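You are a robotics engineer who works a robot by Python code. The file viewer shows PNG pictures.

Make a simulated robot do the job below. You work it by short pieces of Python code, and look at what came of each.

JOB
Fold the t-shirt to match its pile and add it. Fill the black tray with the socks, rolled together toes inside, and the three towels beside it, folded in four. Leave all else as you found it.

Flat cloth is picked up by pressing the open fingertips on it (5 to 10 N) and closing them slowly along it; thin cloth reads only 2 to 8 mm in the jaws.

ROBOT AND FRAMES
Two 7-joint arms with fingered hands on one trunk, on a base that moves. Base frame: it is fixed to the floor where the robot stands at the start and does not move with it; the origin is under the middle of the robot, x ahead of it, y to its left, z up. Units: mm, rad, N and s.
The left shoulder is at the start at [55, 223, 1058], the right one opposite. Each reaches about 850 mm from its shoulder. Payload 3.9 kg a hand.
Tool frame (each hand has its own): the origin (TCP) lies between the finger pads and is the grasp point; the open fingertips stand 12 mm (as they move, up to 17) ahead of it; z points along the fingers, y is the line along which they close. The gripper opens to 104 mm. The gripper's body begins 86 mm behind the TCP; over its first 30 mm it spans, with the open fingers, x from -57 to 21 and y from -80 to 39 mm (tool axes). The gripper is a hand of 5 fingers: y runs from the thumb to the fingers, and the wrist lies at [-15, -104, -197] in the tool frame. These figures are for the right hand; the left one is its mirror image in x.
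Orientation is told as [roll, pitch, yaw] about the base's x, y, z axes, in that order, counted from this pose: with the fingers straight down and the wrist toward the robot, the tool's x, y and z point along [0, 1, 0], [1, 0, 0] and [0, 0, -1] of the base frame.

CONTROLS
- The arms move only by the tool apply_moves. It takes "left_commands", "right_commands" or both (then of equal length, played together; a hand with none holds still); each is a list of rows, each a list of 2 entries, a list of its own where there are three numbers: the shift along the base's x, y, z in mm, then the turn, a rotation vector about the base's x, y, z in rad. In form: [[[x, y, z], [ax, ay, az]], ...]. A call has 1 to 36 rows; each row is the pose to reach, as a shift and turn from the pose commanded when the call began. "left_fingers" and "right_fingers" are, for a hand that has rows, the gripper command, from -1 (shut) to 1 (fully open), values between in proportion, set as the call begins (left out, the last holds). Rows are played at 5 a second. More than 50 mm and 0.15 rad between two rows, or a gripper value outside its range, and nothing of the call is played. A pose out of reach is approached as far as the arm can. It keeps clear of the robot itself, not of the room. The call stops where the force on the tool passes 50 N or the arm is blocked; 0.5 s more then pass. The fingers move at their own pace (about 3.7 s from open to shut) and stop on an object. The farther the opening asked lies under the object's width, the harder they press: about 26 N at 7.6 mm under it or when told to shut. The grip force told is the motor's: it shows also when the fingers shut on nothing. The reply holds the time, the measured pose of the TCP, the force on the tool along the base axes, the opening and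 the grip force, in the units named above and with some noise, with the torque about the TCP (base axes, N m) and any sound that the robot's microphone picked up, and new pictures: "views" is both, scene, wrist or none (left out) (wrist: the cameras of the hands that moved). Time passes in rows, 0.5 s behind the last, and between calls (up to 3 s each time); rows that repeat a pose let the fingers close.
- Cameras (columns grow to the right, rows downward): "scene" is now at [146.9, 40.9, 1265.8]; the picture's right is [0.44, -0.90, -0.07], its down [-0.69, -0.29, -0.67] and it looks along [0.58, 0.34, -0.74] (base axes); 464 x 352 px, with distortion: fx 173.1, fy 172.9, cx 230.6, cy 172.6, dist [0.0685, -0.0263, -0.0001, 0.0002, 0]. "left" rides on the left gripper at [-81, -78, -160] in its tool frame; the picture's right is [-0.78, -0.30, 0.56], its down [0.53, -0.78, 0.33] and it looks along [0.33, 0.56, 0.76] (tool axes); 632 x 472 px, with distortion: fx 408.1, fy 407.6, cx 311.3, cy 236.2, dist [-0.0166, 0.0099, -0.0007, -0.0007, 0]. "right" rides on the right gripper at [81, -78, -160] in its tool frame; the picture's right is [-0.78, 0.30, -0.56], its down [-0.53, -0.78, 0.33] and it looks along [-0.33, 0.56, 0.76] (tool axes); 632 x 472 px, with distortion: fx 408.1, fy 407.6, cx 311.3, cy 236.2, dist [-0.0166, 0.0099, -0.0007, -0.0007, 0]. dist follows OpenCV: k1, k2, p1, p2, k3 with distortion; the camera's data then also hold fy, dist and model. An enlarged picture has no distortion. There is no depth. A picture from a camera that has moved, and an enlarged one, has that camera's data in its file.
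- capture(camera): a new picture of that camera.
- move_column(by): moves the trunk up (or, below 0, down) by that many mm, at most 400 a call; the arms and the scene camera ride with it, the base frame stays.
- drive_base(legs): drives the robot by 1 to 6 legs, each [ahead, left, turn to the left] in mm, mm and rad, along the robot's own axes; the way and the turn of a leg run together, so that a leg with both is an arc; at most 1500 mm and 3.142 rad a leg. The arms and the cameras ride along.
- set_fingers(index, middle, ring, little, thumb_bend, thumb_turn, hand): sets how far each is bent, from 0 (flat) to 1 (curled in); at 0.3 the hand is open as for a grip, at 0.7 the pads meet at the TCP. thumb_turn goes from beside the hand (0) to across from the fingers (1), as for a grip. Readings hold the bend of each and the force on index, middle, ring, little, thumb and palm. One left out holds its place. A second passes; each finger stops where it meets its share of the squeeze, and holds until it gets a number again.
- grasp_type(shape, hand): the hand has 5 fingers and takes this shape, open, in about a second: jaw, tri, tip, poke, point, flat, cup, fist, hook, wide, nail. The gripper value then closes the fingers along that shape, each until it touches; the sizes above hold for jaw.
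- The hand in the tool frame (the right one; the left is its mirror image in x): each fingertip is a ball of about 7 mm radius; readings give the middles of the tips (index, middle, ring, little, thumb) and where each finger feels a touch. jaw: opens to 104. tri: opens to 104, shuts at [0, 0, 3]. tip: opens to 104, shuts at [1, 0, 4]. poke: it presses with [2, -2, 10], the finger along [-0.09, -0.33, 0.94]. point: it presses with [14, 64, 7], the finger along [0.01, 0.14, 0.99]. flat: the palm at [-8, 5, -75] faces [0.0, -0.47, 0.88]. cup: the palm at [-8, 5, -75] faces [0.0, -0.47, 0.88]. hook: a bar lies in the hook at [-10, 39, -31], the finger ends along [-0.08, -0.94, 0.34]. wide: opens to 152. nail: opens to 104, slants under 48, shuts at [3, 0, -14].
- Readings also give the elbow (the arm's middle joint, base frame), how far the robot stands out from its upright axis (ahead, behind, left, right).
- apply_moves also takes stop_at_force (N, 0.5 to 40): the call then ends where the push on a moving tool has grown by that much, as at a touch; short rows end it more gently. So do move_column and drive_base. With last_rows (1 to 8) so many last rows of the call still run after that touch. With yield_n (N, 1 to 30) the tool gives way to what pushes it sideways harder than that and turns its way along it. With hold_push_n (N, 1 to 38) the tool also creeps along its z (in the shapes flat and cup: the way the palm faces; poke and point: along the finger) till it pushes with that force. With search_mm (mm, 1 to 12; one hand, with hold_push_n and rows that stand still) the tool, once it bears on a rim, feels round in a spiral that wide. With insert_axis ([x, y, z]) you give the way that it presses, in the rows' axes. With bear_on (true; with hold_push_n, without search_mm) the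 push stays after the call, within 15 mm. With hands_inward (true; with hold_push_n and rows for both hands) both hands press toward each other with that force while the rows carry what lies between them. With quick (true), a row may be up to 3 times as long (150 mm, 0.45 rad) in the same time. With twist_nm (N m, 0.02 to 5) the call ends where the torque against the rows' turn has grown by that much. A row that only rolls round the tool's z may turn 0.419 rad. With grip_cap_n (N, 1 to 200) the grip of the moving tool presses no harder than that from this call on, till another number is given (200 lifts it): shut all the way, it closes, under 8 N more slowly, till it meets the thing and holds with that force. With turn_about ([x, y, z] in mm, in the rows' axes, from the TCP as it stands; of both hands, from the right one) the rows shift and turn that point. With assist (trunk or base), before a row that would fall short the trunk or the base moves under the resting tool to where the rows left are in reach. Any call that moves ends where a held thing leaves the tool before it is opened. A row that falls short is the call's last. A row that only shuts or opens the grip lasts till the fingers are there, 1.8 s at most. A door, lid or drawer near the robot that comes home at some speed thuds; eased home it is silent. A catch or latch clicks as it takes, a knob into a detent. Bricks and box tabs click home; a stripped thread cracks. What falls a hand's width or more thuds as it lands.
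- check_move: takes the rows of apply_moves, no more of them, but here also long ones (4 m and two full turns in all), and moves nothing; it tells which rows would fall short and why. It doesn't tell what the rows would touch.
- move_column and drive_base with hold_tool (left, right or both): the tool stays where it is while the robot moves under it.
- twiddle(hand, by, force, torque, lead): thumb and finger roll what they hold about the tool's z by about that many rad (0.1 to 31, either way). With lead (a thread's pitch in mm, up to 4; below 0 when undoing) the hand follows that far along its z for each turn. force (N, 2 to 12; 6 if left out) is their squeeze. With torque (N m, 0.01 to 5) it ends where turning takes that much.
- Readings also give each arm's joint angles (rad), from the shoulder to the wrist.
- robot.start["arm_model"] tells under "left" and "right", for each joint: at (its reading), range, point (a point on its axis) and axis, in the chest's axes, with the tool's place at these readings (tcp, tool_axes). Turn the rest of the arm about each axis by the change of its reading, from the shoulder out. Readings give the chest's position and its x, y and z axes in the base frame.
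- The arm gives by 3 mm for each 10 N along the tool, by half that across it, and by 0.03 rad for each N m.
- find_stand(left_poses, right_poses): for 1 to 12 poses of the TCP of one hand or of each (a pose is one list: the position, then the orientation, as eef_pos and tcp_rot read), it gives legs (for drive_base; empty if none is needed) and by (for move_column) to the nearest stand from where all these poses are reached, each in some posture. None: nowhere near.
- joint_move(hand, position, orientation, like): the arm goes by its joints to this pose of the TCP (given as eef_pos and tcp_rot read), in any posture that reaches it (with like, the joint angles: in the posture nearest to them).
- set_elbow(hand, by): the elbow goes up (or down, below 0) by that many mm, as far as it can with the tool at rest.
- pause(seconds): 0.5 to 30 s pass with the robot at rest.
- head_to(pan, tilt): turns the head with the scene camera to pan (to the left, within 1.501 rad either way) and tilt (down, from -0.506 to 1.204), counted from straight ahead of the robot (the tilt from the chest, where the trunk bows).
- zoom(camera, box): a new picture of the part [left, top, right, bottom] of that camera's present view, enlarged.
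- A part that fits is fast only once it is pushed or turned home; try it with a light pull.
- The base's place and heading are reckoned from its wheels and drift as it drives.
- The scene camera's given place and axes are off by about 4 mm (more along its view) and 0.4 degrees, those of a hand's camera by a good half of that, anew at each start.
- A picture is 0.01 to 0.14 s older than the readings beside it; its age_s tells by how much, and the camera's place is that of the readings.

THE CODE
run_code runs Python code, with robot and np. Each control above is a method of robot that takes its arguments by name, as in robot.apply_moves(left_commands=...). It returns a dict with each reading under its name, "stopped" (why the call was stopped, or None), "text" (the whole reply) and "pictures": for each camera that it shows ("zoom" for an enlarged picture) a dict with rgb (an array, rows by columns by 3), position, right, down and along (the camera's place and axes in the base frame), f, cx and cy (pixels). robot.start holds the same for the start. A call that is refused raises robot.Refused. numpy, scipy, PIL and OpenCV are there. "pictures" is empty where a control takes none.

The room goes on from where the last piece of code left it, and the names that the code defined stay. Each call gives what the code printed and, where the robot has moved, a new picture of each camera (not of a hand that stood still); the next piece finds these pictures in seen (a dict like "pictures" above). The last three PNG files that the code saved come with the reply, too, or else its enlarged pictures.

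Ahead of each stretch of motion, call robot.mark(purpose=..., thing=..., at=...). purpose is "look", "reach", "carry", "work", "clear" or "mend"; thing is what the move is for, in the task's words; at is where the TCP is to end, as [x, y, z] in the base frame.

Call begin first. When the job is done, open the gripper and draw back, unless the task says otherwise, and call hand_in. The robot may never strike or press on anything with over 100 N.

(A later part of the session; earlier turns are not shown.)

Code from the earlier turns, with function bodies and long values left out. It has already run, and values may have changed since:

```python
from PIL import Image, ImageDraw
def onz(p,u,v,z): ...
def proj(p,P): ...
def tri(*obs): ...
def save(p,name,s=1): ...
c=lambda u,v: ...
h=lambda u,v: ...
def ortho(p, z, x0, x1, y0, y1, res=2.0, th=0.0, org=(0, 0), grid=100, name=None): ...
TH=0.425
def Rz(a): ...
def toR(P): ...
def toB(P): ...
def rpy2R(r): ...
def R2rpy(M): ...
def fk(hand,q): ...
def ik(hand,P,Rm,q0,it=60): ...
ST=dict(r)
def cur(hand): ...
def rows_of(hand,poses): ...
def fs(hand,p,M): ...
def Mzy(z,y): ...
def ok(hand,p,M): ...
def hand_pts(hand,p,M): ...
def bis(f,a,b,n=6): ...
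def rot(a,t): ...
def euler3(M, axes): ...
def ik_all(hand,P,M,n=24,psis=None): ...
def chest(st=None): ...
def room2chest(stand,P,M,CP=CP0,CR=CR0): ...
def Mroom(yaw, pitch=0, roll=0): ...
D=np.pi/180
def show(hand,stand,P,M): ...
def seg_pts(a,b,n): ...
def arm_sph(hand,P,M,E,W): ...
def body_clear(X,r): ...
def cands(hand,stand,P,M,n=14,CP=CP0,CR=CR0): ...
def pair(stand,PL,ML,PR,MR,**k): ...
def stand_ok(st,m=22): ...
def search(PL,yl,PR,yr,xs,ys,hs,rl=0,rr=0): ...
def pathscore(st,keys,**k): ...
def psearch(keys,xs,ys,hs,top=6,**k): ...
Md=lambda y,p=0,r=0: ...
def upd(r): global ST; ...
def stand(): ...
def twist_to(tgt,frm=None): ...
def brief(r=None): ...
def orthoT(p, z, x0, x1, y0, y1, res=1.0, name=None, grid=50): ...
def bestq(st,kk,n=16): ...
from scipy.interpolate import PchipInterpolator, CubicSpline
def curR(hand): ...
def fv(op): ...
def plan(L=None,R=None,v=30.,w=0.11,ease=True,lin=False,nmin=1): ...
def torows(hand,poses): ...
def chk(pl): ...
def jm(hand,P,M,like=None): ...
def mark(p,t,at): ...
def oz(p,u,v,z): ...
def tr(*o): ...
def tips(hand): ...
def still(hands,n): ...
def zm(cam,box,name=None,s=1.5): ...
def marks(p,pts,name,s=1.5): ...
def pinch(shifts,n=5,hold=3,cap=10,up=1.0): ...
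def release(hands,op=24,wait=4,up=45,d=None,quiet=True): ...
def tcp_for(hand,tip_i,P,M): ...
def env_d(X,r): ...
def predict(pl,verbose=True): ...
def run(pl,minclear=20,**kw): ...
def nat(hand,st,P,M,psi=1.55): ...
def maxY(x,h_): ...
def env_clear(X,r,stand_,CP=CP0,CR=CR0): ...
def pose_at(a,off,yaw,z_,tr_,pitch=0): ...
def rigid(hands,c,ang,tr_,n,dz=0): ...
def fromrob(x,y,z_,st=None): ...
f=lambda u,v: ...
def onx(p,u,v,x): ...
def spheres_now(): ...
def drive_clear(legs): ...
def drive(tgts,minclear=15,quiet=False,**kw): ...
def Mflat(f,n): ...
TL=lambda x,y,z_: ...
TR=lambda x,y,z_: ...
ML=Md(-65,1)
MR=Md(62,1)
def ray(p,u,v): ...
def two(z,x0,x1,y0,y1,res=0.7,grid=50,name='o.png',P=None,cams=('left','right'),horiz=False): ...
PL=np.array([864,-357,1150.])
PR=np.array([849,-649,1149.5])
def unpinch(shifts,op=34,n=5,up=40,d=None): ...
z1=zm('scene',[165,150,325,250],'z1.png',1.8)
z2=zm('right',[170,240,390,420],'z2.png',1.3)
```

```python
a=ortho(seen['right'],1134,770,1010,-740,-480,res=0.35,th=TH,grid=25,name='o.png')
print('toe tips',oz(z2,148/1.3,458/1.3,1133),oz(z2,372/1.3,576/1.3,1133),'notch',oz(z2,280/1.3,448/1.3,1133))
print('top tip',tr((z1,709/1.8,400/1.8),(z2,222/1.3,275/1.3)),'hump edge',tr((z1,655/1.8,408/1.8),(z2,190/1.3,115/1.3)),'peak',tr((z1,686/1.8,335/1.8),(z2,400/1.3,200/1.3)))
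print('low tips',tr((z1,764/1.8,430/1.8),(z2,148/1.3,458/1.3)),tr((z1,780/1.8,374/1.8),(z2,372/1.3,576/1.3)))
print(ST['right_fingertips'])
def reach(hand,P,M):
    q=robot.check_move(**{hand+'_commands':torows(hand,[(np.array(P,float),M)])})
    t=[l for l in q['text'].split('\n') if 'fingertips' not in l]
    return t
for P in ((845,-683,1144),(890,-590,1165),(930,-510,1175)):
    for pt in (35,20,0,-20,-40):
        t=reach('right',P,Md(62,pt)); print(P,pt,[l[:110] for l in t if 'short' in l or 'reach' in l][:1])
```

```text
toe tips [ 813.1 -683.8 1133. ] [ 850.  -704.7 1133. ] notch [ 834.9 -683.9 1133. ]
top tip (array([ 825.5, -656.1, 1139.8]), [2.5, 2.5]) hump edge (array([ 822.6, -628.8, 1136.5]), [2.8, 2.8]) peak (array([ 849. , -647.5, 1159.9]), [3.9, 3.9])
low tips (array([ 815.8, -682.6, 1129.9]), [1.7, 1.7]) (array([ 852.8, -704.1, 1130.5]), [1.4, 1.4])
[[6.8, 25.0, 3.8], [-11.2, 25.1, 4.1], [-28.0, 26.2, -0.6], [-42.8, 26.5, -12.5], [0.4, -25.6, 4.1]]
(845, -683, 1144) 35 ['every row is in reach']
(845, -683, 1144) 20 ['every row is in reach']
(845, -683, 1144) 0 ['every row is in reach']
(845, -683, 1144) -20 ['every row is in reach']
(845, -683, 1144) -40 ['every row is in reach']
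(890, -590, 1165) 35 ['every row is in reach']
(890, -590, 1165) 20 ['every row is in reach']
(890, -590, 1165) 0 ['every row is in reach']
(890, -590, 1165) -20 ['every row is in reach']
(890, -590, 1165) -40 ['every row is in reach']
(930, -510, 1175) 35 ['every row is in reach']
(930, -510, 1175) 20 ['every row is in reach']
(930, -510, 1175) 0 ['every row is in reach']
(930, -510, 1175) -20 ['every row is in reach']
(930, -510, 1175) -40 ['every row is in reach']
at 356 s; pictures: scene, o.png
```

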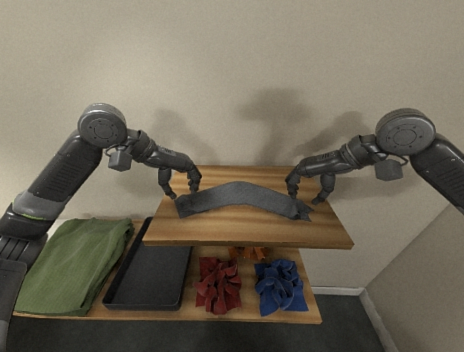

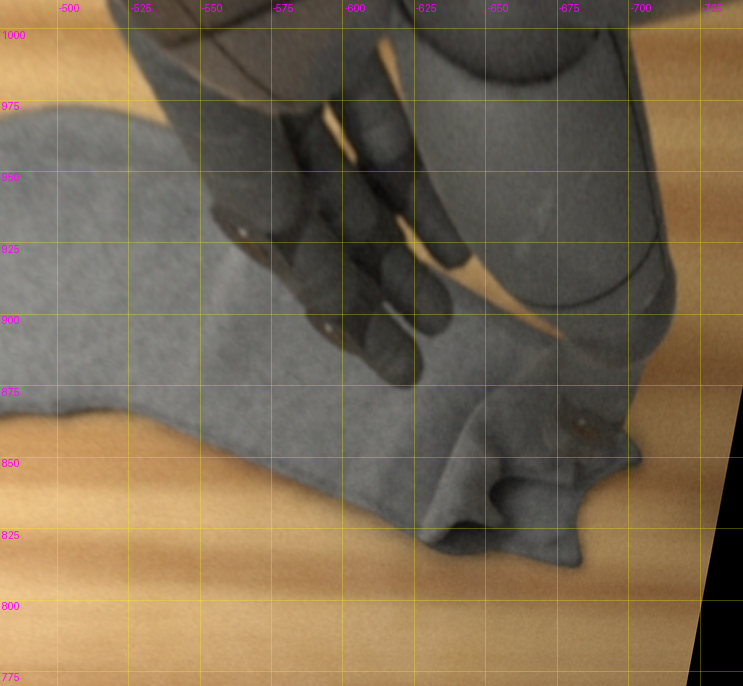

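```python
FO=np.array([836,-685,0.]);fF=np.array([np.cos(62*D),np.sin(62*D),0]);nF=np.array([fF[1],-fF[0],0])
def FP(s,n,z): return FO+s*fF+n*nF+[0,0,z]
def Fc(P): 
    d=np.array(P,float)-FO; return np.array([d@fF,d@nF,d[2]]).round(1)
M7=Md(62,7)
mark('reach','toes of both socks',FP(21,1,1144))
r=run(plan(R=[(FP(21,1,1166),M7),(FP(21,1,1148.5),M7)],v=12),rf=46,quiet=True)
r=run(still(['right'],5),hold_push_n=5,force=True)
print([Fc(t) for t in tips('right')])
z1=zm('scene',[250,165,340,235],'z1.png',1.8)
```

```text
["right joints allow a turn about the tool's z of: [3.316, -2.967]", 'stops so far: 2, the hardest at 82 N']
L [ 857.8 -343.3 1190.6] ypr [-65.   1.  -0.] F [0.3 0.2 0.1] open 35.9 grip 0.1 ff [0.1, 0.0, 0.0, 0.1, 0.0, 0.0] q [ 1.18  0.69 -0.65  1.91  1.52 -1.62 -0.08] elb [ 690.  -50. 1191.]
R [ 846.6 -665.8 1145.2] ypr [62.  7.  0.] F [-0.2 -0.4  5.3] open 46.2 grip 0.1 ff [0.0, 0.1, 0.1, 0.0, 5.9, 0.0] q [ 1.08  1.08 -0.78  2.02  1.69 -1.24 -0.23] elb [ 599. -978. 1210.]
stand 436 -474 0.3 chest z 1274.6 t 358.4
[array([  52.2,   -5.6, 1145.3]), array([  52.2,   11.1, 1145. ]), array([  52.4,   28.9, 1148.8]), array([  52.5,   42.7, 1160.9]), array([  -8.3,    0.3, 1138.7])]
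at 358 s; pictures: scene, right, z1.png
```

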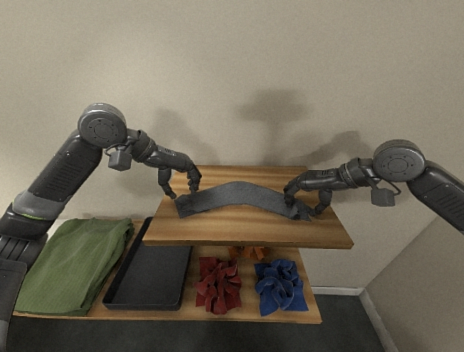

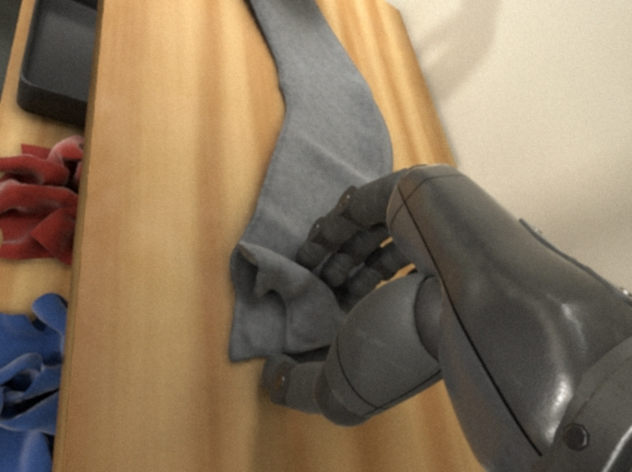

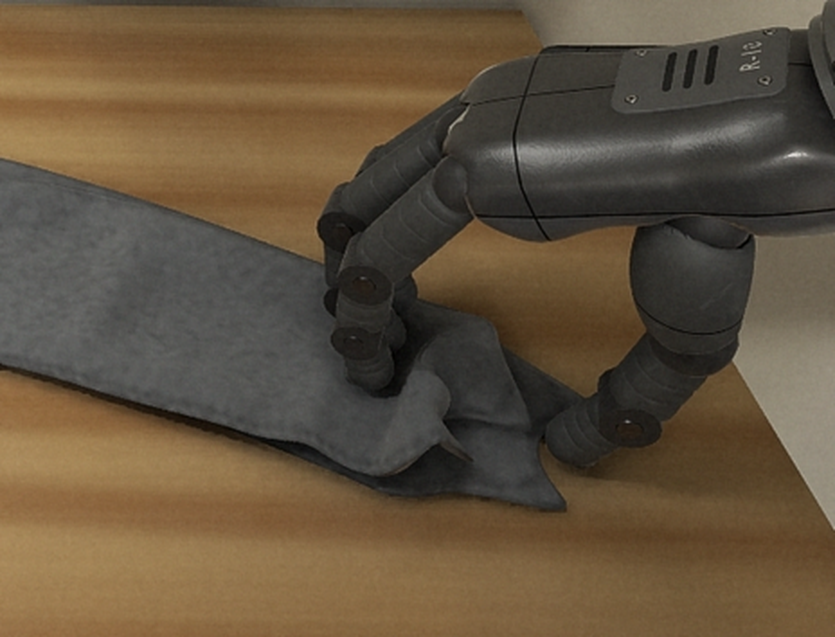

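```python
mark('work','roll the socks from the toes',FP(42,1,1145))
tt=tips('right')[4]
M3=Md(62,3.5)
P=tcp_for('right',4,tt+[0,0,0.2],M3)
r=run({'right':[(P,M3)]*2},force=True)
r=pinch({'right':19},n=7,hold=3,cap=16,up=0.5)
print([Fc(t) for t in tips('right')])
z1=zm('scene',[250,165,340,235],'z1.png',1.8)
```

```text
["right joints allow a turn about the tool's z of: [2.967, -2.967]", 'stops so far: 2, the hardest at 82 N']
L [ 858.  -342.8 1190.5] ypr [-65.   1.  -0.] F [ 0.3 -0.  -0.1] open 35.9 grip 0.0 ff [0.0, 0.1, 0.1, 0.0, 0.1, 0.0] q [ 1.18  0.69 -0.65  1.91  1.52 -1.62 -0.08] elb [ 690.  -50. 1191.]
R [ 847.4 -665.3 1144.1] ypr [62.  4. -0.] F [-0.8  0.1  5.1] open 45.9 grip 0.1 ff [0.0, 0.1, 0.0, 0.0, 5.1, 0.1] q [ 1.12  1.06 -0.8   2.01  1.66 -1.3  -0.21] elb [ 609. -973. 1212.]
stand 436 -474 0.3 chest z 1274.6 t 359.0
["right joints allow a turn about the tool's z of: [2.967, -2.967]", 'stops so far: 2, the hardest at 82 N']
L [ 857.8 -343.2 1190.7] ypr [-65.   1.  -0.] F [ 0.4  0.1 -0.1] open 35.9 grip 0.1 ff [0.0, 0.0, 0.0, 0.0, 0.0, 0.1] q [ 1.18  0.69 -0.65  1.91  1.52 -1.62 -0.08] elb [ 690.  -50. 1191.]
R [ 856.1 -647.9 1144.3] ypr [62.  4.  0.] F [-1.   0.5  4.2] open 0.0 grip 16.0 ff [0.1, 0.1, 0.1, 0.0, 0.0, 0.1] q [ 1.14  0.99 -0.82  1.99  1.63 -1.3  -0.18] elb [ 625. -961. 1208.]
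stand 436 -474 0.3 chest z 1274.6 t 361.5
[array([  46.5,   -2.7, 1141.4]), array([  46.9,   12.1, 1140.6]), array([  42.3,   28.4, 1144.6]), array([  43.3,   43.5, 1156.9]), array([  29.6,    1. , 1139.8])]
at 362 s; pictures: scene, right, z1.png
```

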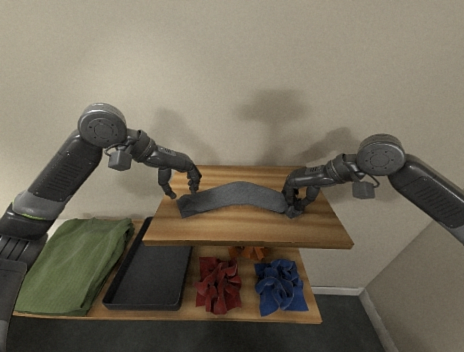

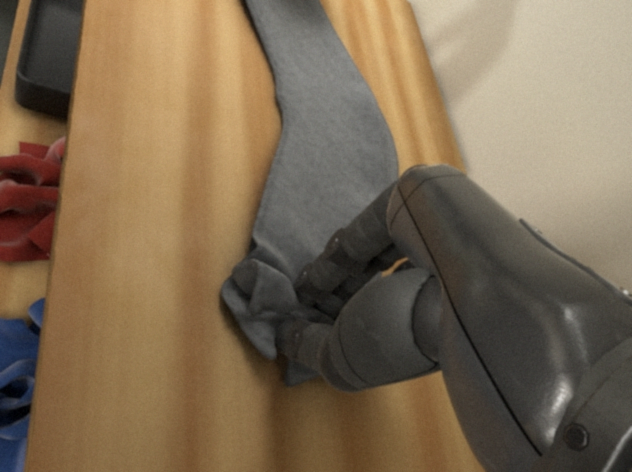

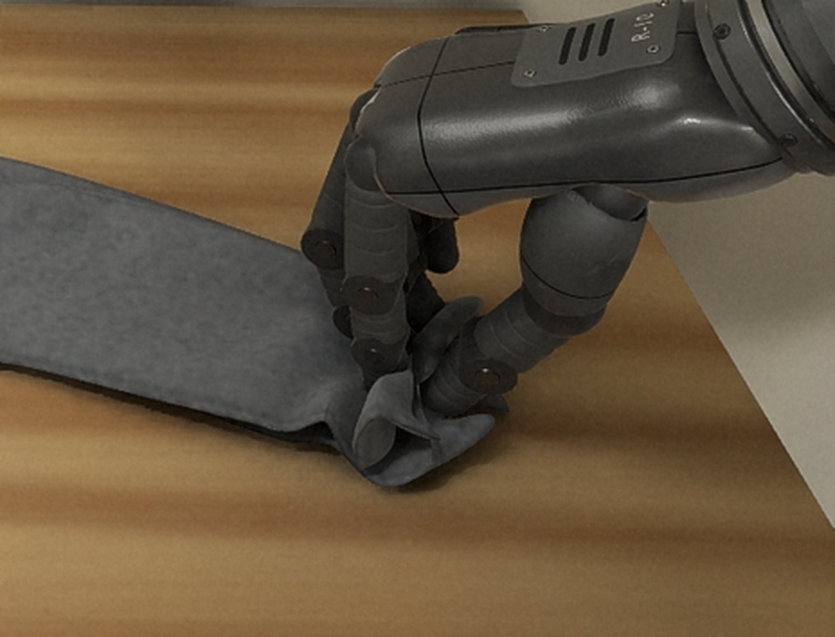

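```python
r=run(plan(R=[(FP(48,2,1168),Md(62,-8)),(FP(72,3,1185),Md(62,-25)),(FP(100,4,1175),Md(62,-42))],v=14))
print([Fc(t) for t in tips('right')])
z1=zm('scene',[245,160,335,230],'z1.png',1.8)
```

```text
["right joints allow a turn about the tool's z of: [1.92, -1.047]", 'stops so far: 2, the hardest at 82 N']
L [ 858.  -342.2 1190.5] ypr [-65.   1.  -0.] F [ 0.5 -0.1 -0.4] open 35.9 grip 0.1 ff [0.0, 0.0, 0.0, 0.0, 0.0, 0.1] q [ 1.18  0.69 -0.65  1.91  1.52 -1.62 -0.07] elb [ 690.  -50. 1191.]
R [ 886.4 -599.3 1171.8] ypr [ 62. -42.  -0.] F [ 0.   0.3 -0.5] open 0.0 grip 15.7 ff [0.0, 0.1, 0.0, 0.0, 0.1, 0.0] q [ 1.74  0.39 -1.48  1.39  1.69 -1.85 -0.06] elb [ 751. -801. 1331.]
stand 436 -474 0.3 chest z 1275.2 t 364.7
[array([ 100.2,    1.3, 1166.7]), array([  99.5,   15.2, 1167.6]), array([  99.5,   32.3, 1172.1]), array([ 109. ,   47.5, 1179.9]), array([  87.4,    5. , 1177.8])]
at 365 s; pictures: scene, right, z1.png
```

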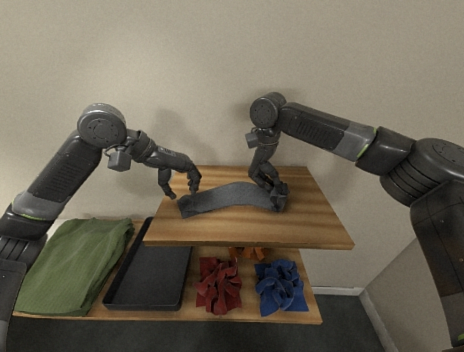

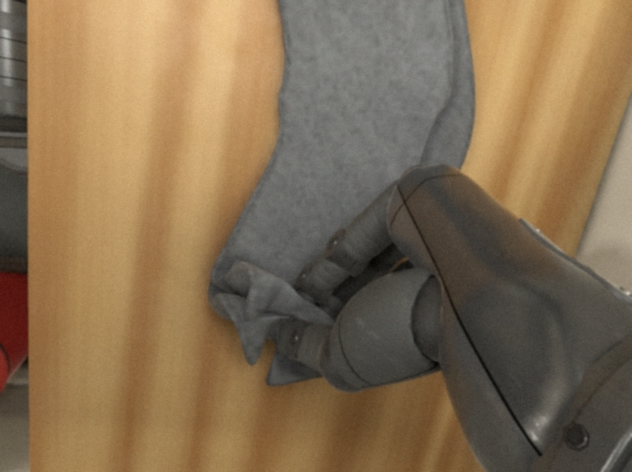

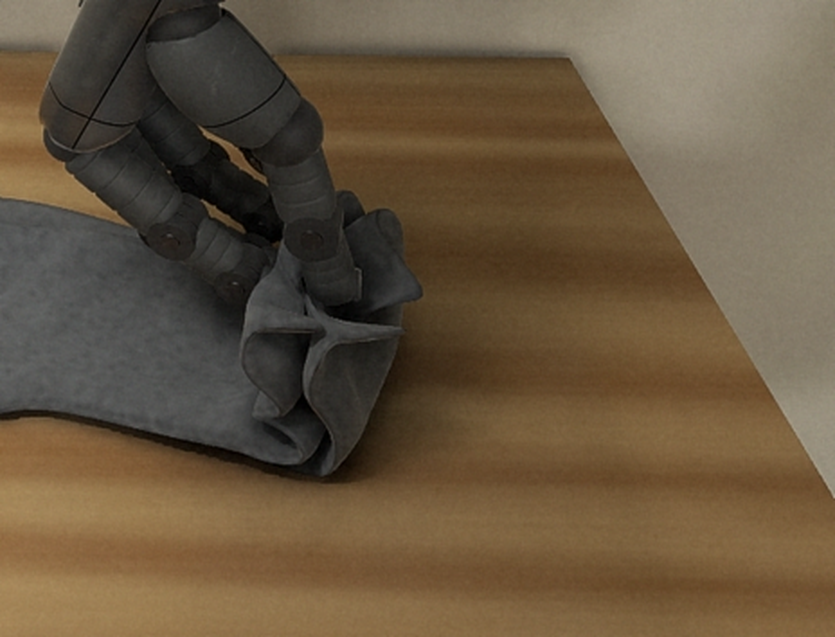

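```python
print('crease',Fc(oz(z1,328/1.8,476/1.8,1133)),Fc(oz(seen['right'],215,312,1135)))
r=run(plan(R=[(FP(118,5,1166),Md(62,-45)),(FP(126,5,1156),Md(62,-46))],v=12))
print([Fc(t) for t in tips('right')])
z1=zm('scene',[235,160,325,230],'z1.png',1.8)
```

```text
crease [  75.6  -29.3 1133. ] [  64.1  -21.3 1135. ]
["right joints allow a turn about the tool's z of: [1.571, -0.873]", 'stops so far: 2, the hardest at 82 N']
L [ 857.9 -342.  1190.5] ypr [-65.   1.  -0.] F [ 0.  -0.1  0. ] open 35.9 grip 0.1 ff [0.0, 0.1, 0.0, 0.0, 0.0, 0.0] q [ 1.18  0.69 -0.65  1.91  1.52 -1.62 -0.07] elb [ 690.  -50. 1191.]
R [ 899.5 -575.  1155.9] ypr [ 62. -46.   0.] F [ 0.2 -0.1 -0.1] open 0.0 grip 16.2 ff [0.0, 0.0, 0.0, 0.1, 0.0, 0.0] q [ 1.76  0.27 -1.58  1.25  1.72 -1.82 -0.1 ] elb [ 760. -762. 1337.]
stand 436 -474 0.3 chest z 1275.4 t 366.0
[array([ 127.4,    1.3, 1150.7]), array([ 126.9,   15.2, 1151.6]), array([ 127.3,   32.4, 1156. ]), array([ 137.4,   47.6, 1163.1]), array([ 115.4,    5.3, 1162.7])]
at 366 s; pictures: scene, right, z1.png
```

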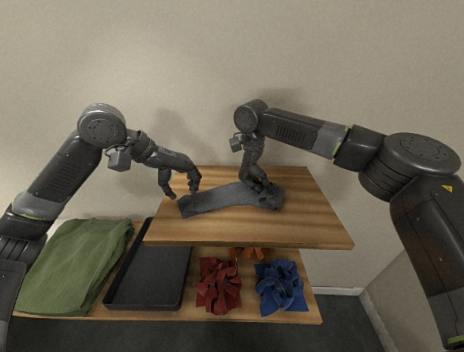

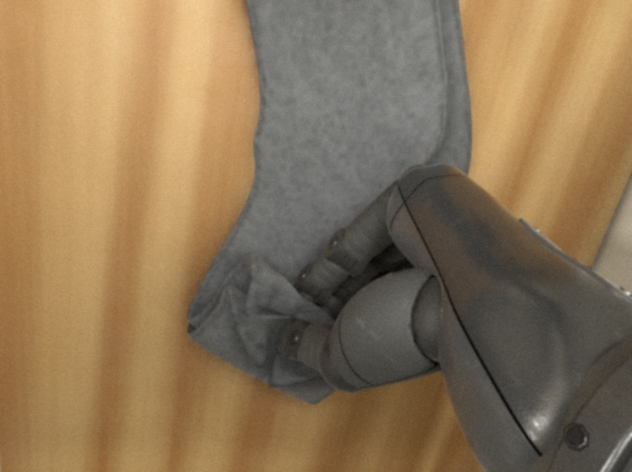

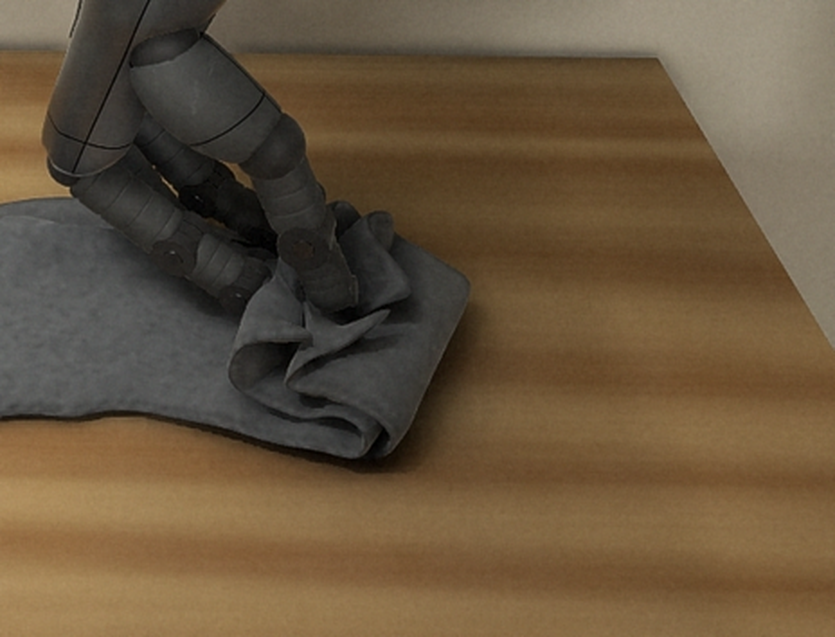

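```python
p,M=curR('right')
r=run({'right':[(FP(126,5,1157),M),(FP(127,5,1159),M),(FP(129,5,1161),M),(FP(133,5,1164),M)]},rf=20,force=True,quiet=True)
r=run(plan(R=[(FP(146,5,1176),M)],v=9,ease=False),quiet=True)
mark('reach','rolled toes of the socks',FP(112,8,1196))
r=run(plan(R=[(FP(142,6,1204),Md(62,-25)),(FP(114,8,1200),Md(62,12))],v=16),rf=66)
z1=zm('scene',[235,160,325,230],'z1.png',1.8)
z2=zm('right',[150,200,400,420],'z2.png',1.3)
```

```text
["right joints allow a turn about the tool's z of: [3.491, -2.793]", 'stops so far: 2, the hardest at 82 N']
L [ 857.9 -343.3 1190.6] ypr [-65.   1.  -0.] F [ 0.3 -0.   0.1] open 35.9 grip 0.1 ff [0.0, 0.1, 0.0, 0.1, 0.0, 0.0] q [ 1.18  0.69 -0.65  1.91  1.52 -1.62 -0.08] elb [ 690.  -50. 1191.]
R [ 895.3 -589.3 1199.7] ypr [62. 12.  0.] F [-0.   0.4 -0.9] open 65.1 grip 0.2 ff [0.1, 0.0, 0.1, 0.1, 0.1, 0.0] q [ 1.54  0.92 -1.22  1.87  1.76 -1.04 -0.14] elb [ 659. -945. 1276.]
stand 436 -474 0.3 chest z 1275.7 t 371.8
at 372 s; pictures: scene, right, z1.png, z2.png
```

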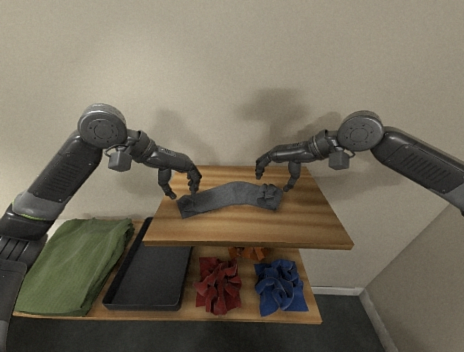

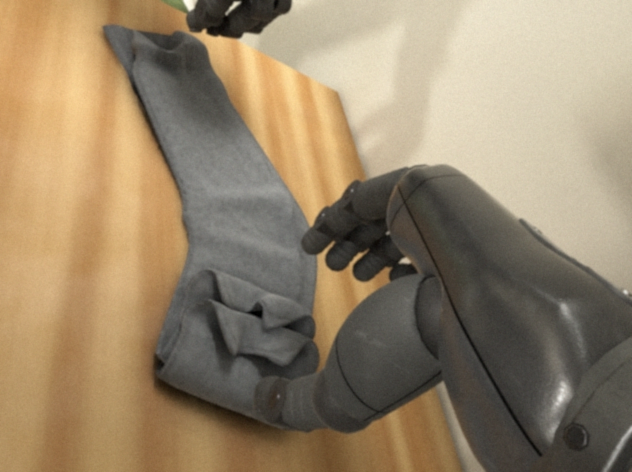

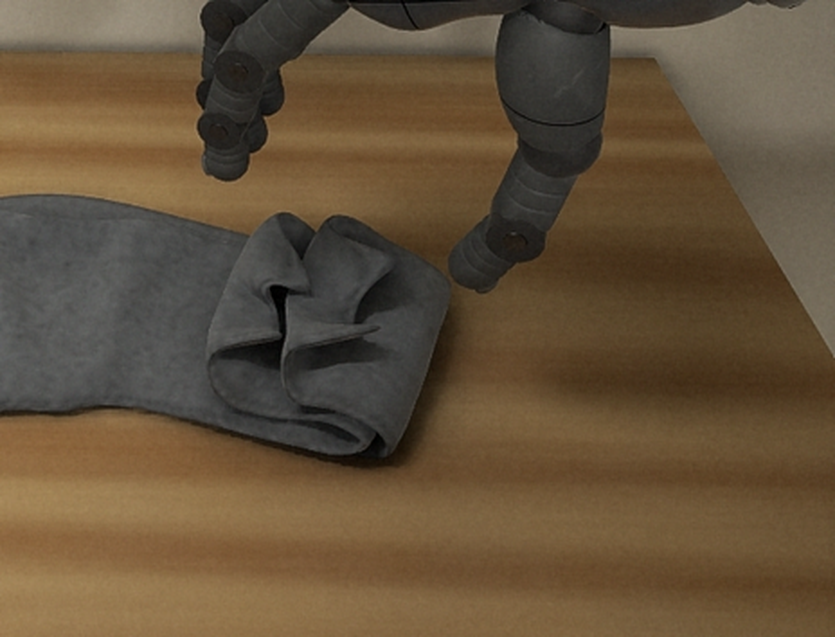

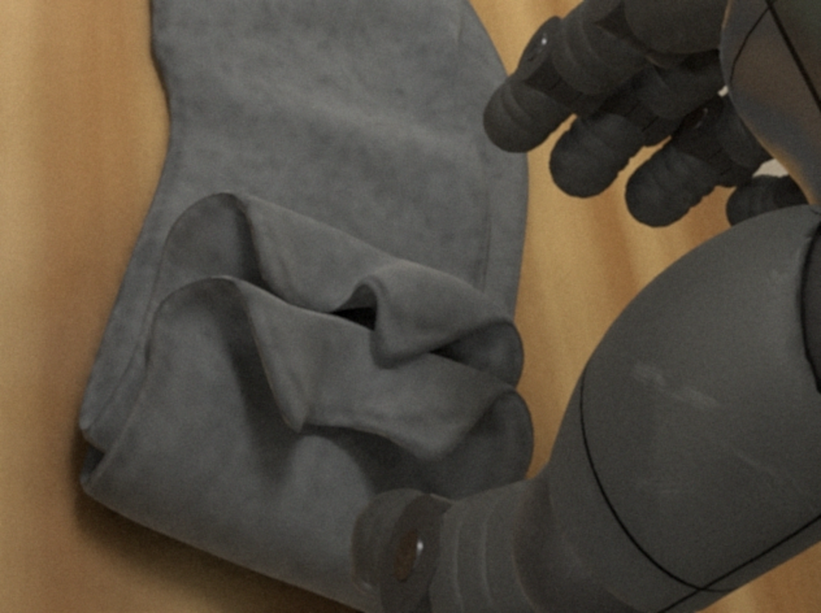

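```python
def T2(a,b,s1=1.8,s2=1.3):
    X,e=tr((z1,a[0]/s1,a[1]/s1),(z2,b[0]/s2,b[1]/s2)); return Fc(X),e
print('low tip near',T2((381,328),(300,431)))
print('low tip far',T2((393,262),(440,458)))
print('up tip far',T2((309,288),(385,364)))
print('low loop near',T2((288,348),(232,278)))
print('up loop near',T2((215,350),(232,194)))
print('crease near',T2((385,452),(85,485)))
print('far loops',T2((335,216),(515,392)),T2((283,214),(505,322)))
print('crease far',Fc(oz(z1,451/1.8,280/1.8,1143)))
ortho(seen['right'],1137,790,1010,-660,-280,res=0.45,th=TH,grid=25,name='o.png');
```

```text
low tip near (array([  97.1,   -4.6, 1163.1]), [0.8, 0.8])
low tip far (array([ 101.7,   20.6, 1169.3]), [0.6, 0.6])
up tip far (array([ 124.4,   12.4, 1153.6]), [1.7, 1.7])
low loop near (array([ 119.2,  -25.9, 1161.5]), [1.6, 1.6])
up loop near (array([ 140.5,  -30.9, 1154.9]), [1.8, 1.8])
crease near (array([  84. ,  -28.9, 1136.9]), [1.4, 1.4])
far loops (array([ 125.2,   36.1, 1166.7]), [1.7, 1.7]) (array([ 141.6,   32.2, 1163.7]), [2.0, 2.0])
crease far [  87.2   53.3 1143. ]
at 372 s; pictures: o.png
```

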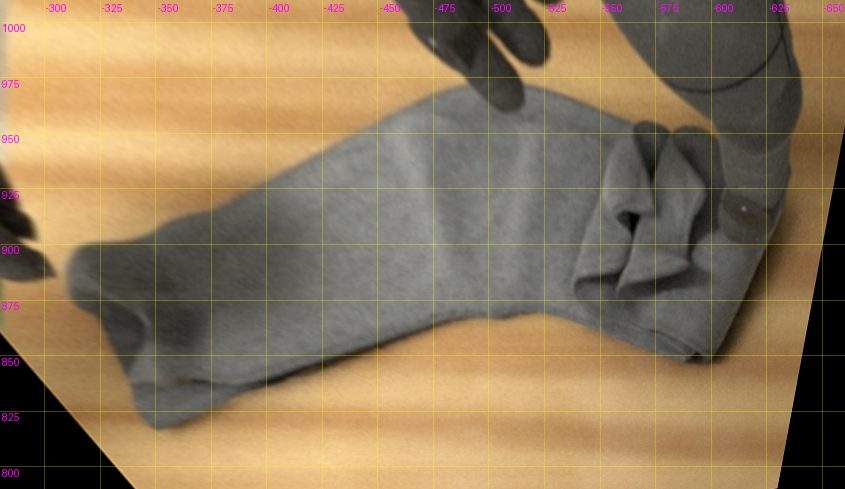

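```python
def FT(s,n,z,pitch,op):
    # TCP so that the index/middle tips' centre line is at (s,z)
    M=Md(62,pitch); return FP(s,n,z)-M@np.array([0,op/2+7.3,3.8]),M
mark('work','roll the socks from the toes',FT(176,3,1158,7,86)[0])
r=run(plan(R=[FT(100,3,1194,9,86),FT(80,3,1178,8,86),FT(84,3,1163,7,86),FT(120,3,1159,7,86),FT(176,3,1156,6,86)],v=14),rf=86)
print([Fc(t) for t in tips('right')])
z1=zm('scene',[235,160,325,230],'z1.png',1.8)
z2=zm('right',[150,200,400,420],'z2.png',1.3)
```

```text
["right joints allow a turn about the tool's z of: [3.491, -2.793]", 'stops so far: 2, the hardest at 82 N']
L [ 857.9 -342.9 1190.6] ypr [-65.   1.  -0.] F [ 0.5 -0.  -0.1] open 35.9 grip 0.1 ff [0.1, 0.0, 0.0, 0.0, 0.1, 0.1] q [ 1.17  0.69 -0.65  1.92  1.52 -1.61 -0.08] elb [ 688.  -49. 1193.]
R [ 898.4 -574.6 1155.1] ypr [62.  6. -0.] F [-0.2  0.2 -0.6] open 85.5 grip 0.1 ff [0.0, 0.0, 0.0, 0.0, 0.0, 0.0] q [ 1.51  0.86 -1.29  1.86  1.65 -1.05 -0.08] elb [ 676. -929. 1271.]
stand 436 -474 0.3 chest z 1279.4 t 375.4
[array([ 177.4,   -2.8, 1156.2]), array([ 176.9,   14.9, 1155.9]), array([ 177.7,   30. , 1160.8]), array([ 173. ,   45.1, 1175.2]), array([  77. ,    2.7, 1146.5])]
at 375 s; pictures: scene, right, z1.png, z2.png
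```

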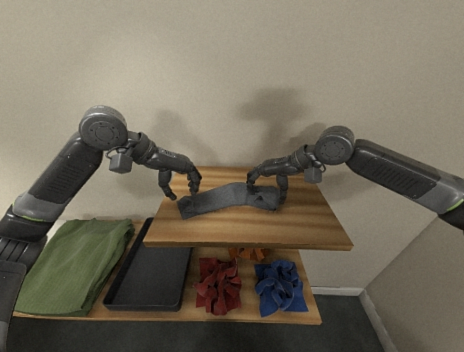

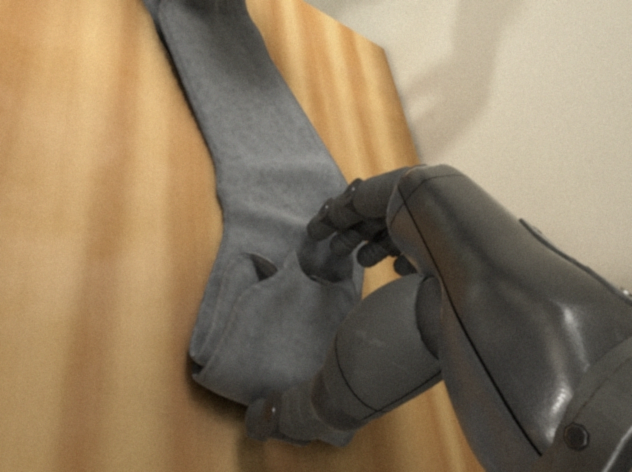

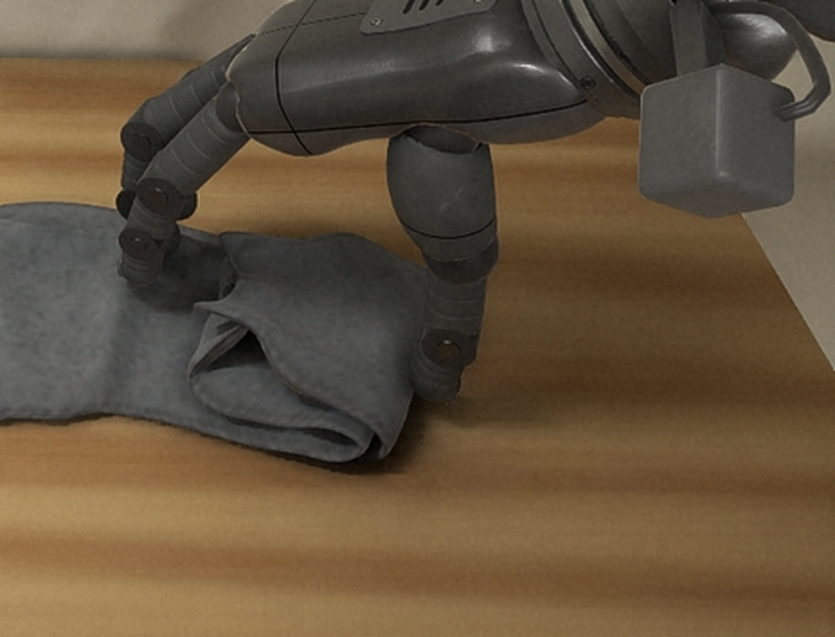

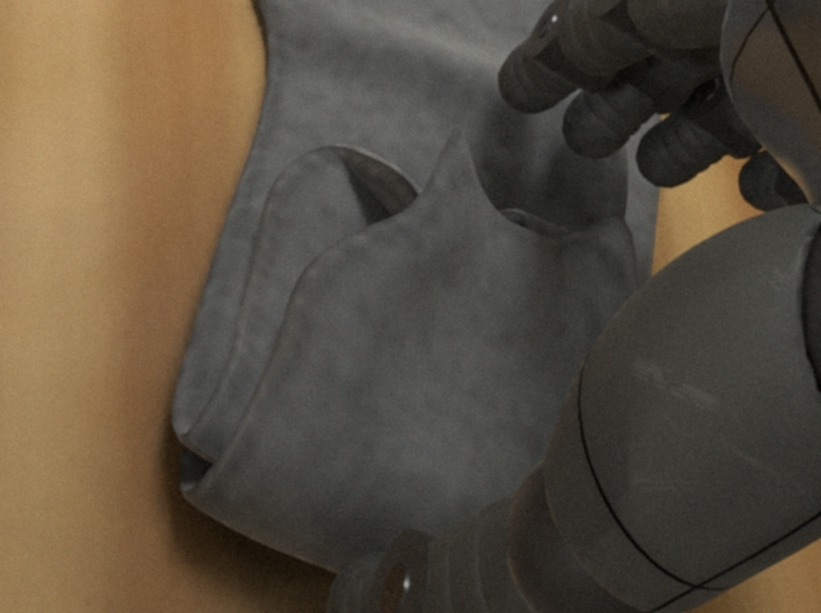

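```python
def tf_pose(T,F,n,Pf=None,yaw=62):
    # T,F: (s,z) of thumb tip centre and finger tips' centre
    Pf=Pf or FP
    T=np.array(T,float);F=np.array(F,float);d=F-T
    pit=np.degrees(np.arctan2(d[1],d[0]));M=Md(yaw,pit);c=(T+F)/2
    return Pf(c[0],n,c[1])-M@np.array([0,0,3.8]),M,np.linalg.norm(d)-14.6,pit
def tf_rows(keys,n,Pf=None,yaw=62,wmax=6.5,vmax=12):
    K=np.array([np.r_[a,b] for a,b in keys],float);info=[tf_pose(k[:2],k[2:],n,Pf,yaw) for k in K]
    dt=[max(abs(info[i+1][2]-info[i][2])/5.6,abs(info[i+1][3]-info[i][3])/wmax,np.linalg.norm(info[i+1][0]-info[i][0])/vmax,.3) for i in range(len(K)-1)]
    T=np.r_[0,np.cumsum(dt)];N=int(np.ceil(T[-1]));f=PchipInterpolator(T,K)
    out=[tf_pose(k[:2],k[2:],n,Pf,yaw) for k in f(np.linspace(0,T[-1],N+1)[1:])]
    return [(o[0],o[1]) for o in out],info[-1][2]
P0,M0,op0,_=tf_pose((76,1140),(176,1149.5),4)
r=run({'right':[(P0,M0)]*2},force=True,quiet=True)
rows,op=tf_rows([((76,1140),(176,1149.5)),((100,1141),(168,1149.5)),((112,1147),(162,1149)),((124,1159),(158,1149)),((137,1170),(158,1148.5))],4)
print(len(rows),op)
r=run({'right':rows},rf=op,grip_cap_n=8)
print([Fc(t) for t in tips('right')])
z1=zm('scene',[225,155,315,225],'z1.png',1.8)
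z2=zm('right',[150,200,400,420],'z2.png',1.3)
```

```text
17 15.454117854297438
["right joints allow a turn about the tool's z of: [1.396, -0.698]", 'stops so far: 2, the hardest at 82 N']
L [ 858.2 -341.8 1192.4] ypr [-65.   1.  -0.] F [ 0.4 -0.1  0.3] open 35.9 grip 0.0 ff [0.0, 0.1, 0.0, 0.0, 0.1, 0.0] q [ 1.18  0.69 -0.65  1.92  1.52 -1.61 -0.08] elb [ 689.  -49. 1194.]
R [ 910.1 -553.1 1161.6] ypr [ 63. -46.  -0.] F [-0.1  0.6 -0.6] open 9.6 grip 0.2 ff [0.0, 0.0, 0.1, 0.0, 0.1, 0.0] q [ 1.76  0.19 -1.58  1.14  1.71 -1.83 -0.13] elb [ 765. -736. 1342.]
stand 436 -474 0.3 chest z 1279.4 t 381.3
[array([ 155.4,   -2.5, 1151.1]), array([ 154.7,   14.5, 1150.4]), array([ 153.5,   31.4, 1158.3]), array([ 163.4,   46.1, 1166.3]), array([ 137.1,    3. , 1171. ])]
at 381 s; pictures: scene, right, z1.png, z2.png
```

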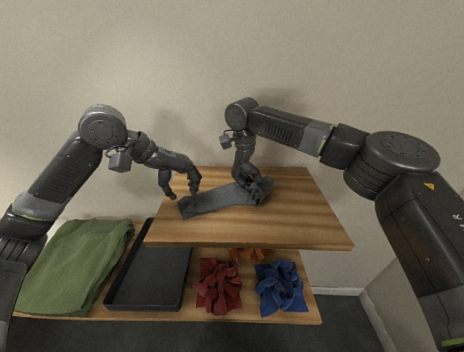

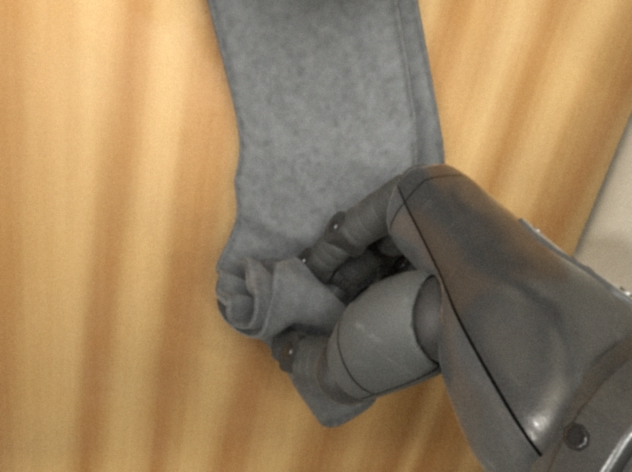

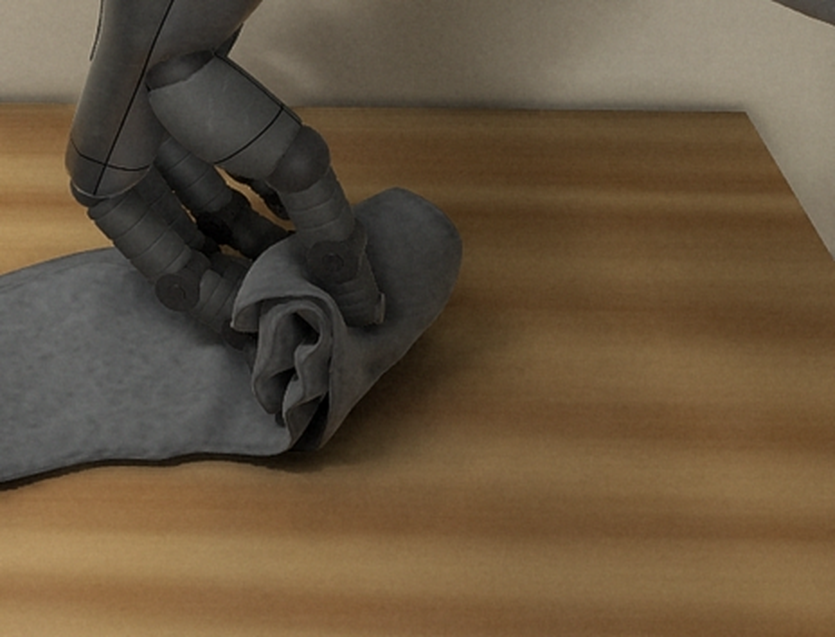

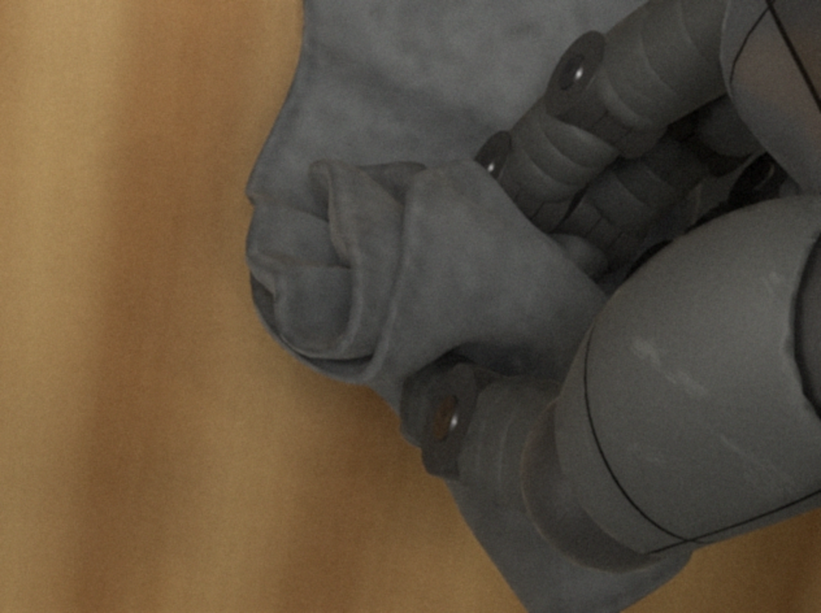

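```python
print('near top',T2((300,295),(405,260)),'near front',T2((236,322),(415,178)))
print('near bottom',Fc(oz(z1,325/1.8,447/1.8,1132)),Fc(oz(z1,290/1.8,452/1.8,1135)))
pr=seen['right']
for z in (1140,1155,1170,1185):
    print(z,Fc(oz(z1,462/1.8,245/1.8,z)),Fc(oz(z1,395/1.8,188/1.8,z)),'|',Fc(oz(pr,330,427,z)),Fc(oz(pr,373,402,z)))
ortho(seen['right'],1137,790,1010,-660,-280,res=0.45,th=TH,grid=25,name='o.png');
z3=zm('left',[200,0,460,200],'z3.png',1.3)
```

```text
near top (array([ 156. ,  -19.9, 1184.5]), [5.0, 5.0]) near front (array([ 168.9,  -27.9, 1177.5]), [0.1, 0.1])
near bottom [ 137.1  -21.6 1132. ] [ 145.4  -31.9 1135. ]
1140 [ 126.9   92.2 1140. ] [ 160.4  114.5 1140. ] | [  91.3   75.2 1140. ] [ 119.1   86.5 1140. ]
1155 [ 123.4   72.7 1155. ] [ 155.4   94.2 1155. ] | [ 100.9   63.  1155. ] [ 126.5   73.4 1155. ]
1170 [ 119.8   53.3 1170. ] [ 150.5   73.8 1170. ] | [ 110.5   50.9 1170. ] [ 133.9   60.3 1170. ]
1185 [ 116.2   33.8 1185. ] [ 145.5   53.4 1185. ] | [ 120.1   38.6 1185. ] [ 141.2   47.2 1185. ]
at 381 s; pictures: o.png, z3.png
```

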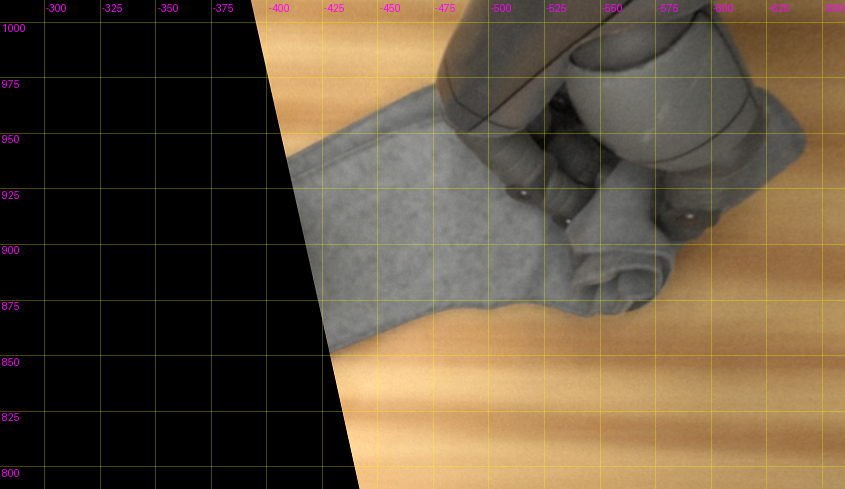

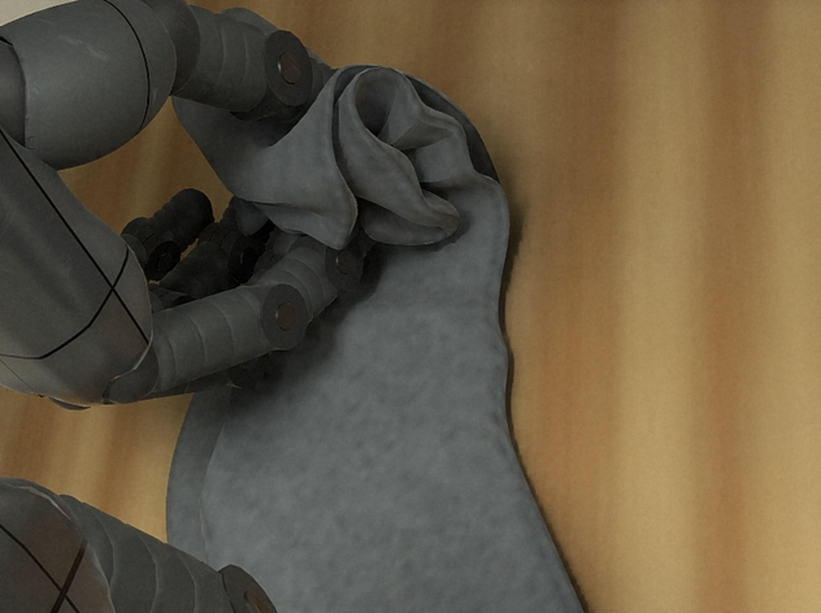

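```python
for y,pt in ((90,-46),(105,-46),(105,-35),(105,-15),(111,0),(111,30)):
    P=(923,-517,1160)
    pl=plan(R=[(P,Md(y,pt))],v=14)
    print(y,pt,[l[:160] for l in chk(pl)][:2]); predict(pl)
for P,y,pt in (((917,-480,1160),-72,-45),((917,-480,1160),-72,0),((905,-450,1160),-69,30),((870,-370,1165),-69,-45),((860,-340,1165),-69,30)):
    pl=plan(L=[(P,Md(y,pt))],v=14)
    print(P,y,pt,[l[:160] for l in chk(pl)][:2]); predict(pl)
```

```text
90 -46 ['every row is in reach']
pred right {} elbow end [ 770. -698. 1342.] q [ 1.76  0.07 -1.58  1.1   1.66 -1.8  -0.54]
105 -46 ['every row is in reach']
pred right {} elbow end [ 769. -708. 1342.] q [ 1.77  0.1  -1.57  1.2   1.64 -1.78 -0.73]
105 -35 ['every row is in reach']
pred right {} elbow end [ 769. -738. 1331.] q [ 1.73  0.19 -1.48  1.24  1.7  -1.7  -0.76]
105 -15 ['every row is in reach']
pred right {} elbow end [ 763. -786. 1300.] q [ 1.62  0.34 -1.33  1.28  1.84 -1.58 -0.85]
111 0 ['every row is in reach']
pred right {'wallX': (56, 11)} elbow end [ 758. -803. 1271.] q [ 1.52  0.39 -1.21  1.22  1.98 -1.57 -1.05]
111 30 ['every row is in reach']
pred right {'wallX': (26, 15), 'upper': (45, 15)} elbow end [ 742. -821. 1206.] q [ 1.29  0.45 -0.99  1.11  2.27 -1.53 -1.26]
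(917, -480, 1160) -72 -45 ['left hand would fall short: row 9, 10, 11, 12, 13 (row 9: the arm would meet the other arm; short by 13.0 mm and 0.07 rad; no clear posture reaches the last pos']
pred left {} elbow end [ 768. -310. 1296.] q [ 1.6  -0.13 -1.23  0.86  1.32 -1.98 -0.31]
(917, -480, 1160) -72 0 ['every row is in reach']
pred left {} elbow end [ 751. -165. 1197.] q [ 1.27  0.3  -0.86  1.56  1.34 -1.52 -0.19]
(905, -450, 1160) -69 30 ['every row is in reach']
pred left {'upper': (54, 10)} elbow end [ 674.  -94. 1105.] q [ 0.86  0.53 -0.58  1.87  1.41 -1.1  -0.32]
(870, -370, 1165) -69 -45 ['every row is in reach']
pred left {} elbow end [ 763. -171. 1298.] q [ 1.61  0.3  -1.32  1.42  1.56 -1.98 -0.08]
(860, -340, 1165) -69 30 ['every row is in reach']
pred left {} elbow end [ 601.  -16. 1112.] q [ 0.67  0.81 -0.33  2.01  1.69 -1.14 -0.46]
at 381 s; pictures: scene
```

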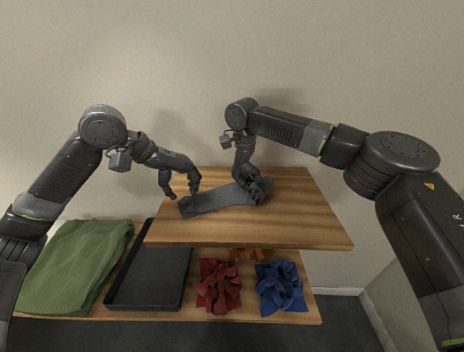

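```python
mark('work','roll the socks round the heel',(923,-520,1161))
r=run(plan(R=[((919,-537,1165),Md(80,-46)),((923,-520,1161),Md(102,-46))],v=8,w=0.09))
print(tips('right'))
z1=zm('scene',[200,150,300,225],'z1.png',1.8)
z3=zm('left',[200,0,480,220],'z3.png',1.3)
```

```text
["right joints allow a turn about the tool's z of: [2.094, -0.698]", 'stops so far: 2, the hardest at 82 N']
L [ 858.2 -341.8 1192.5] ypr [-65.   1.  -0.] F [ 0.3 -0.   0.2] open 35.9 grip 0.2 ff [0.0, 0.0, 0.0, 0.0, 0.0, 0.1] q [ 1.18  0.69 -0.65  1.92  1.52 -1.61 -0.08] elb [ 689.  -49. 1194.]
R [ 922.5 -521.1 1160.9] ypr [102. -46.   0.] F [ 0.3  1.1 -0.2] open 9.6 grip 0.4 ff [0.1, 0.0, 0.1, 0.1, 0.0, 0.1] q [ 1.76  0.12 -1.57  1.2   1.64 -1.78 -0.69] elb [ 766. -712. 1343.]
stand 436 -474 0.3 chest z 1279.4 t 384.2
[[ 915.9 -518.2 1150.4]
 [ 932.6 -515.6 1149.8]
 [ 949.4 -513.5 1157.6]
 [ 961.2 -500.4 1166.4]
 [ 924.7 -535.1 1170.3]]
at 384 s; pictures: scene, right, z1.png, z3.png
```

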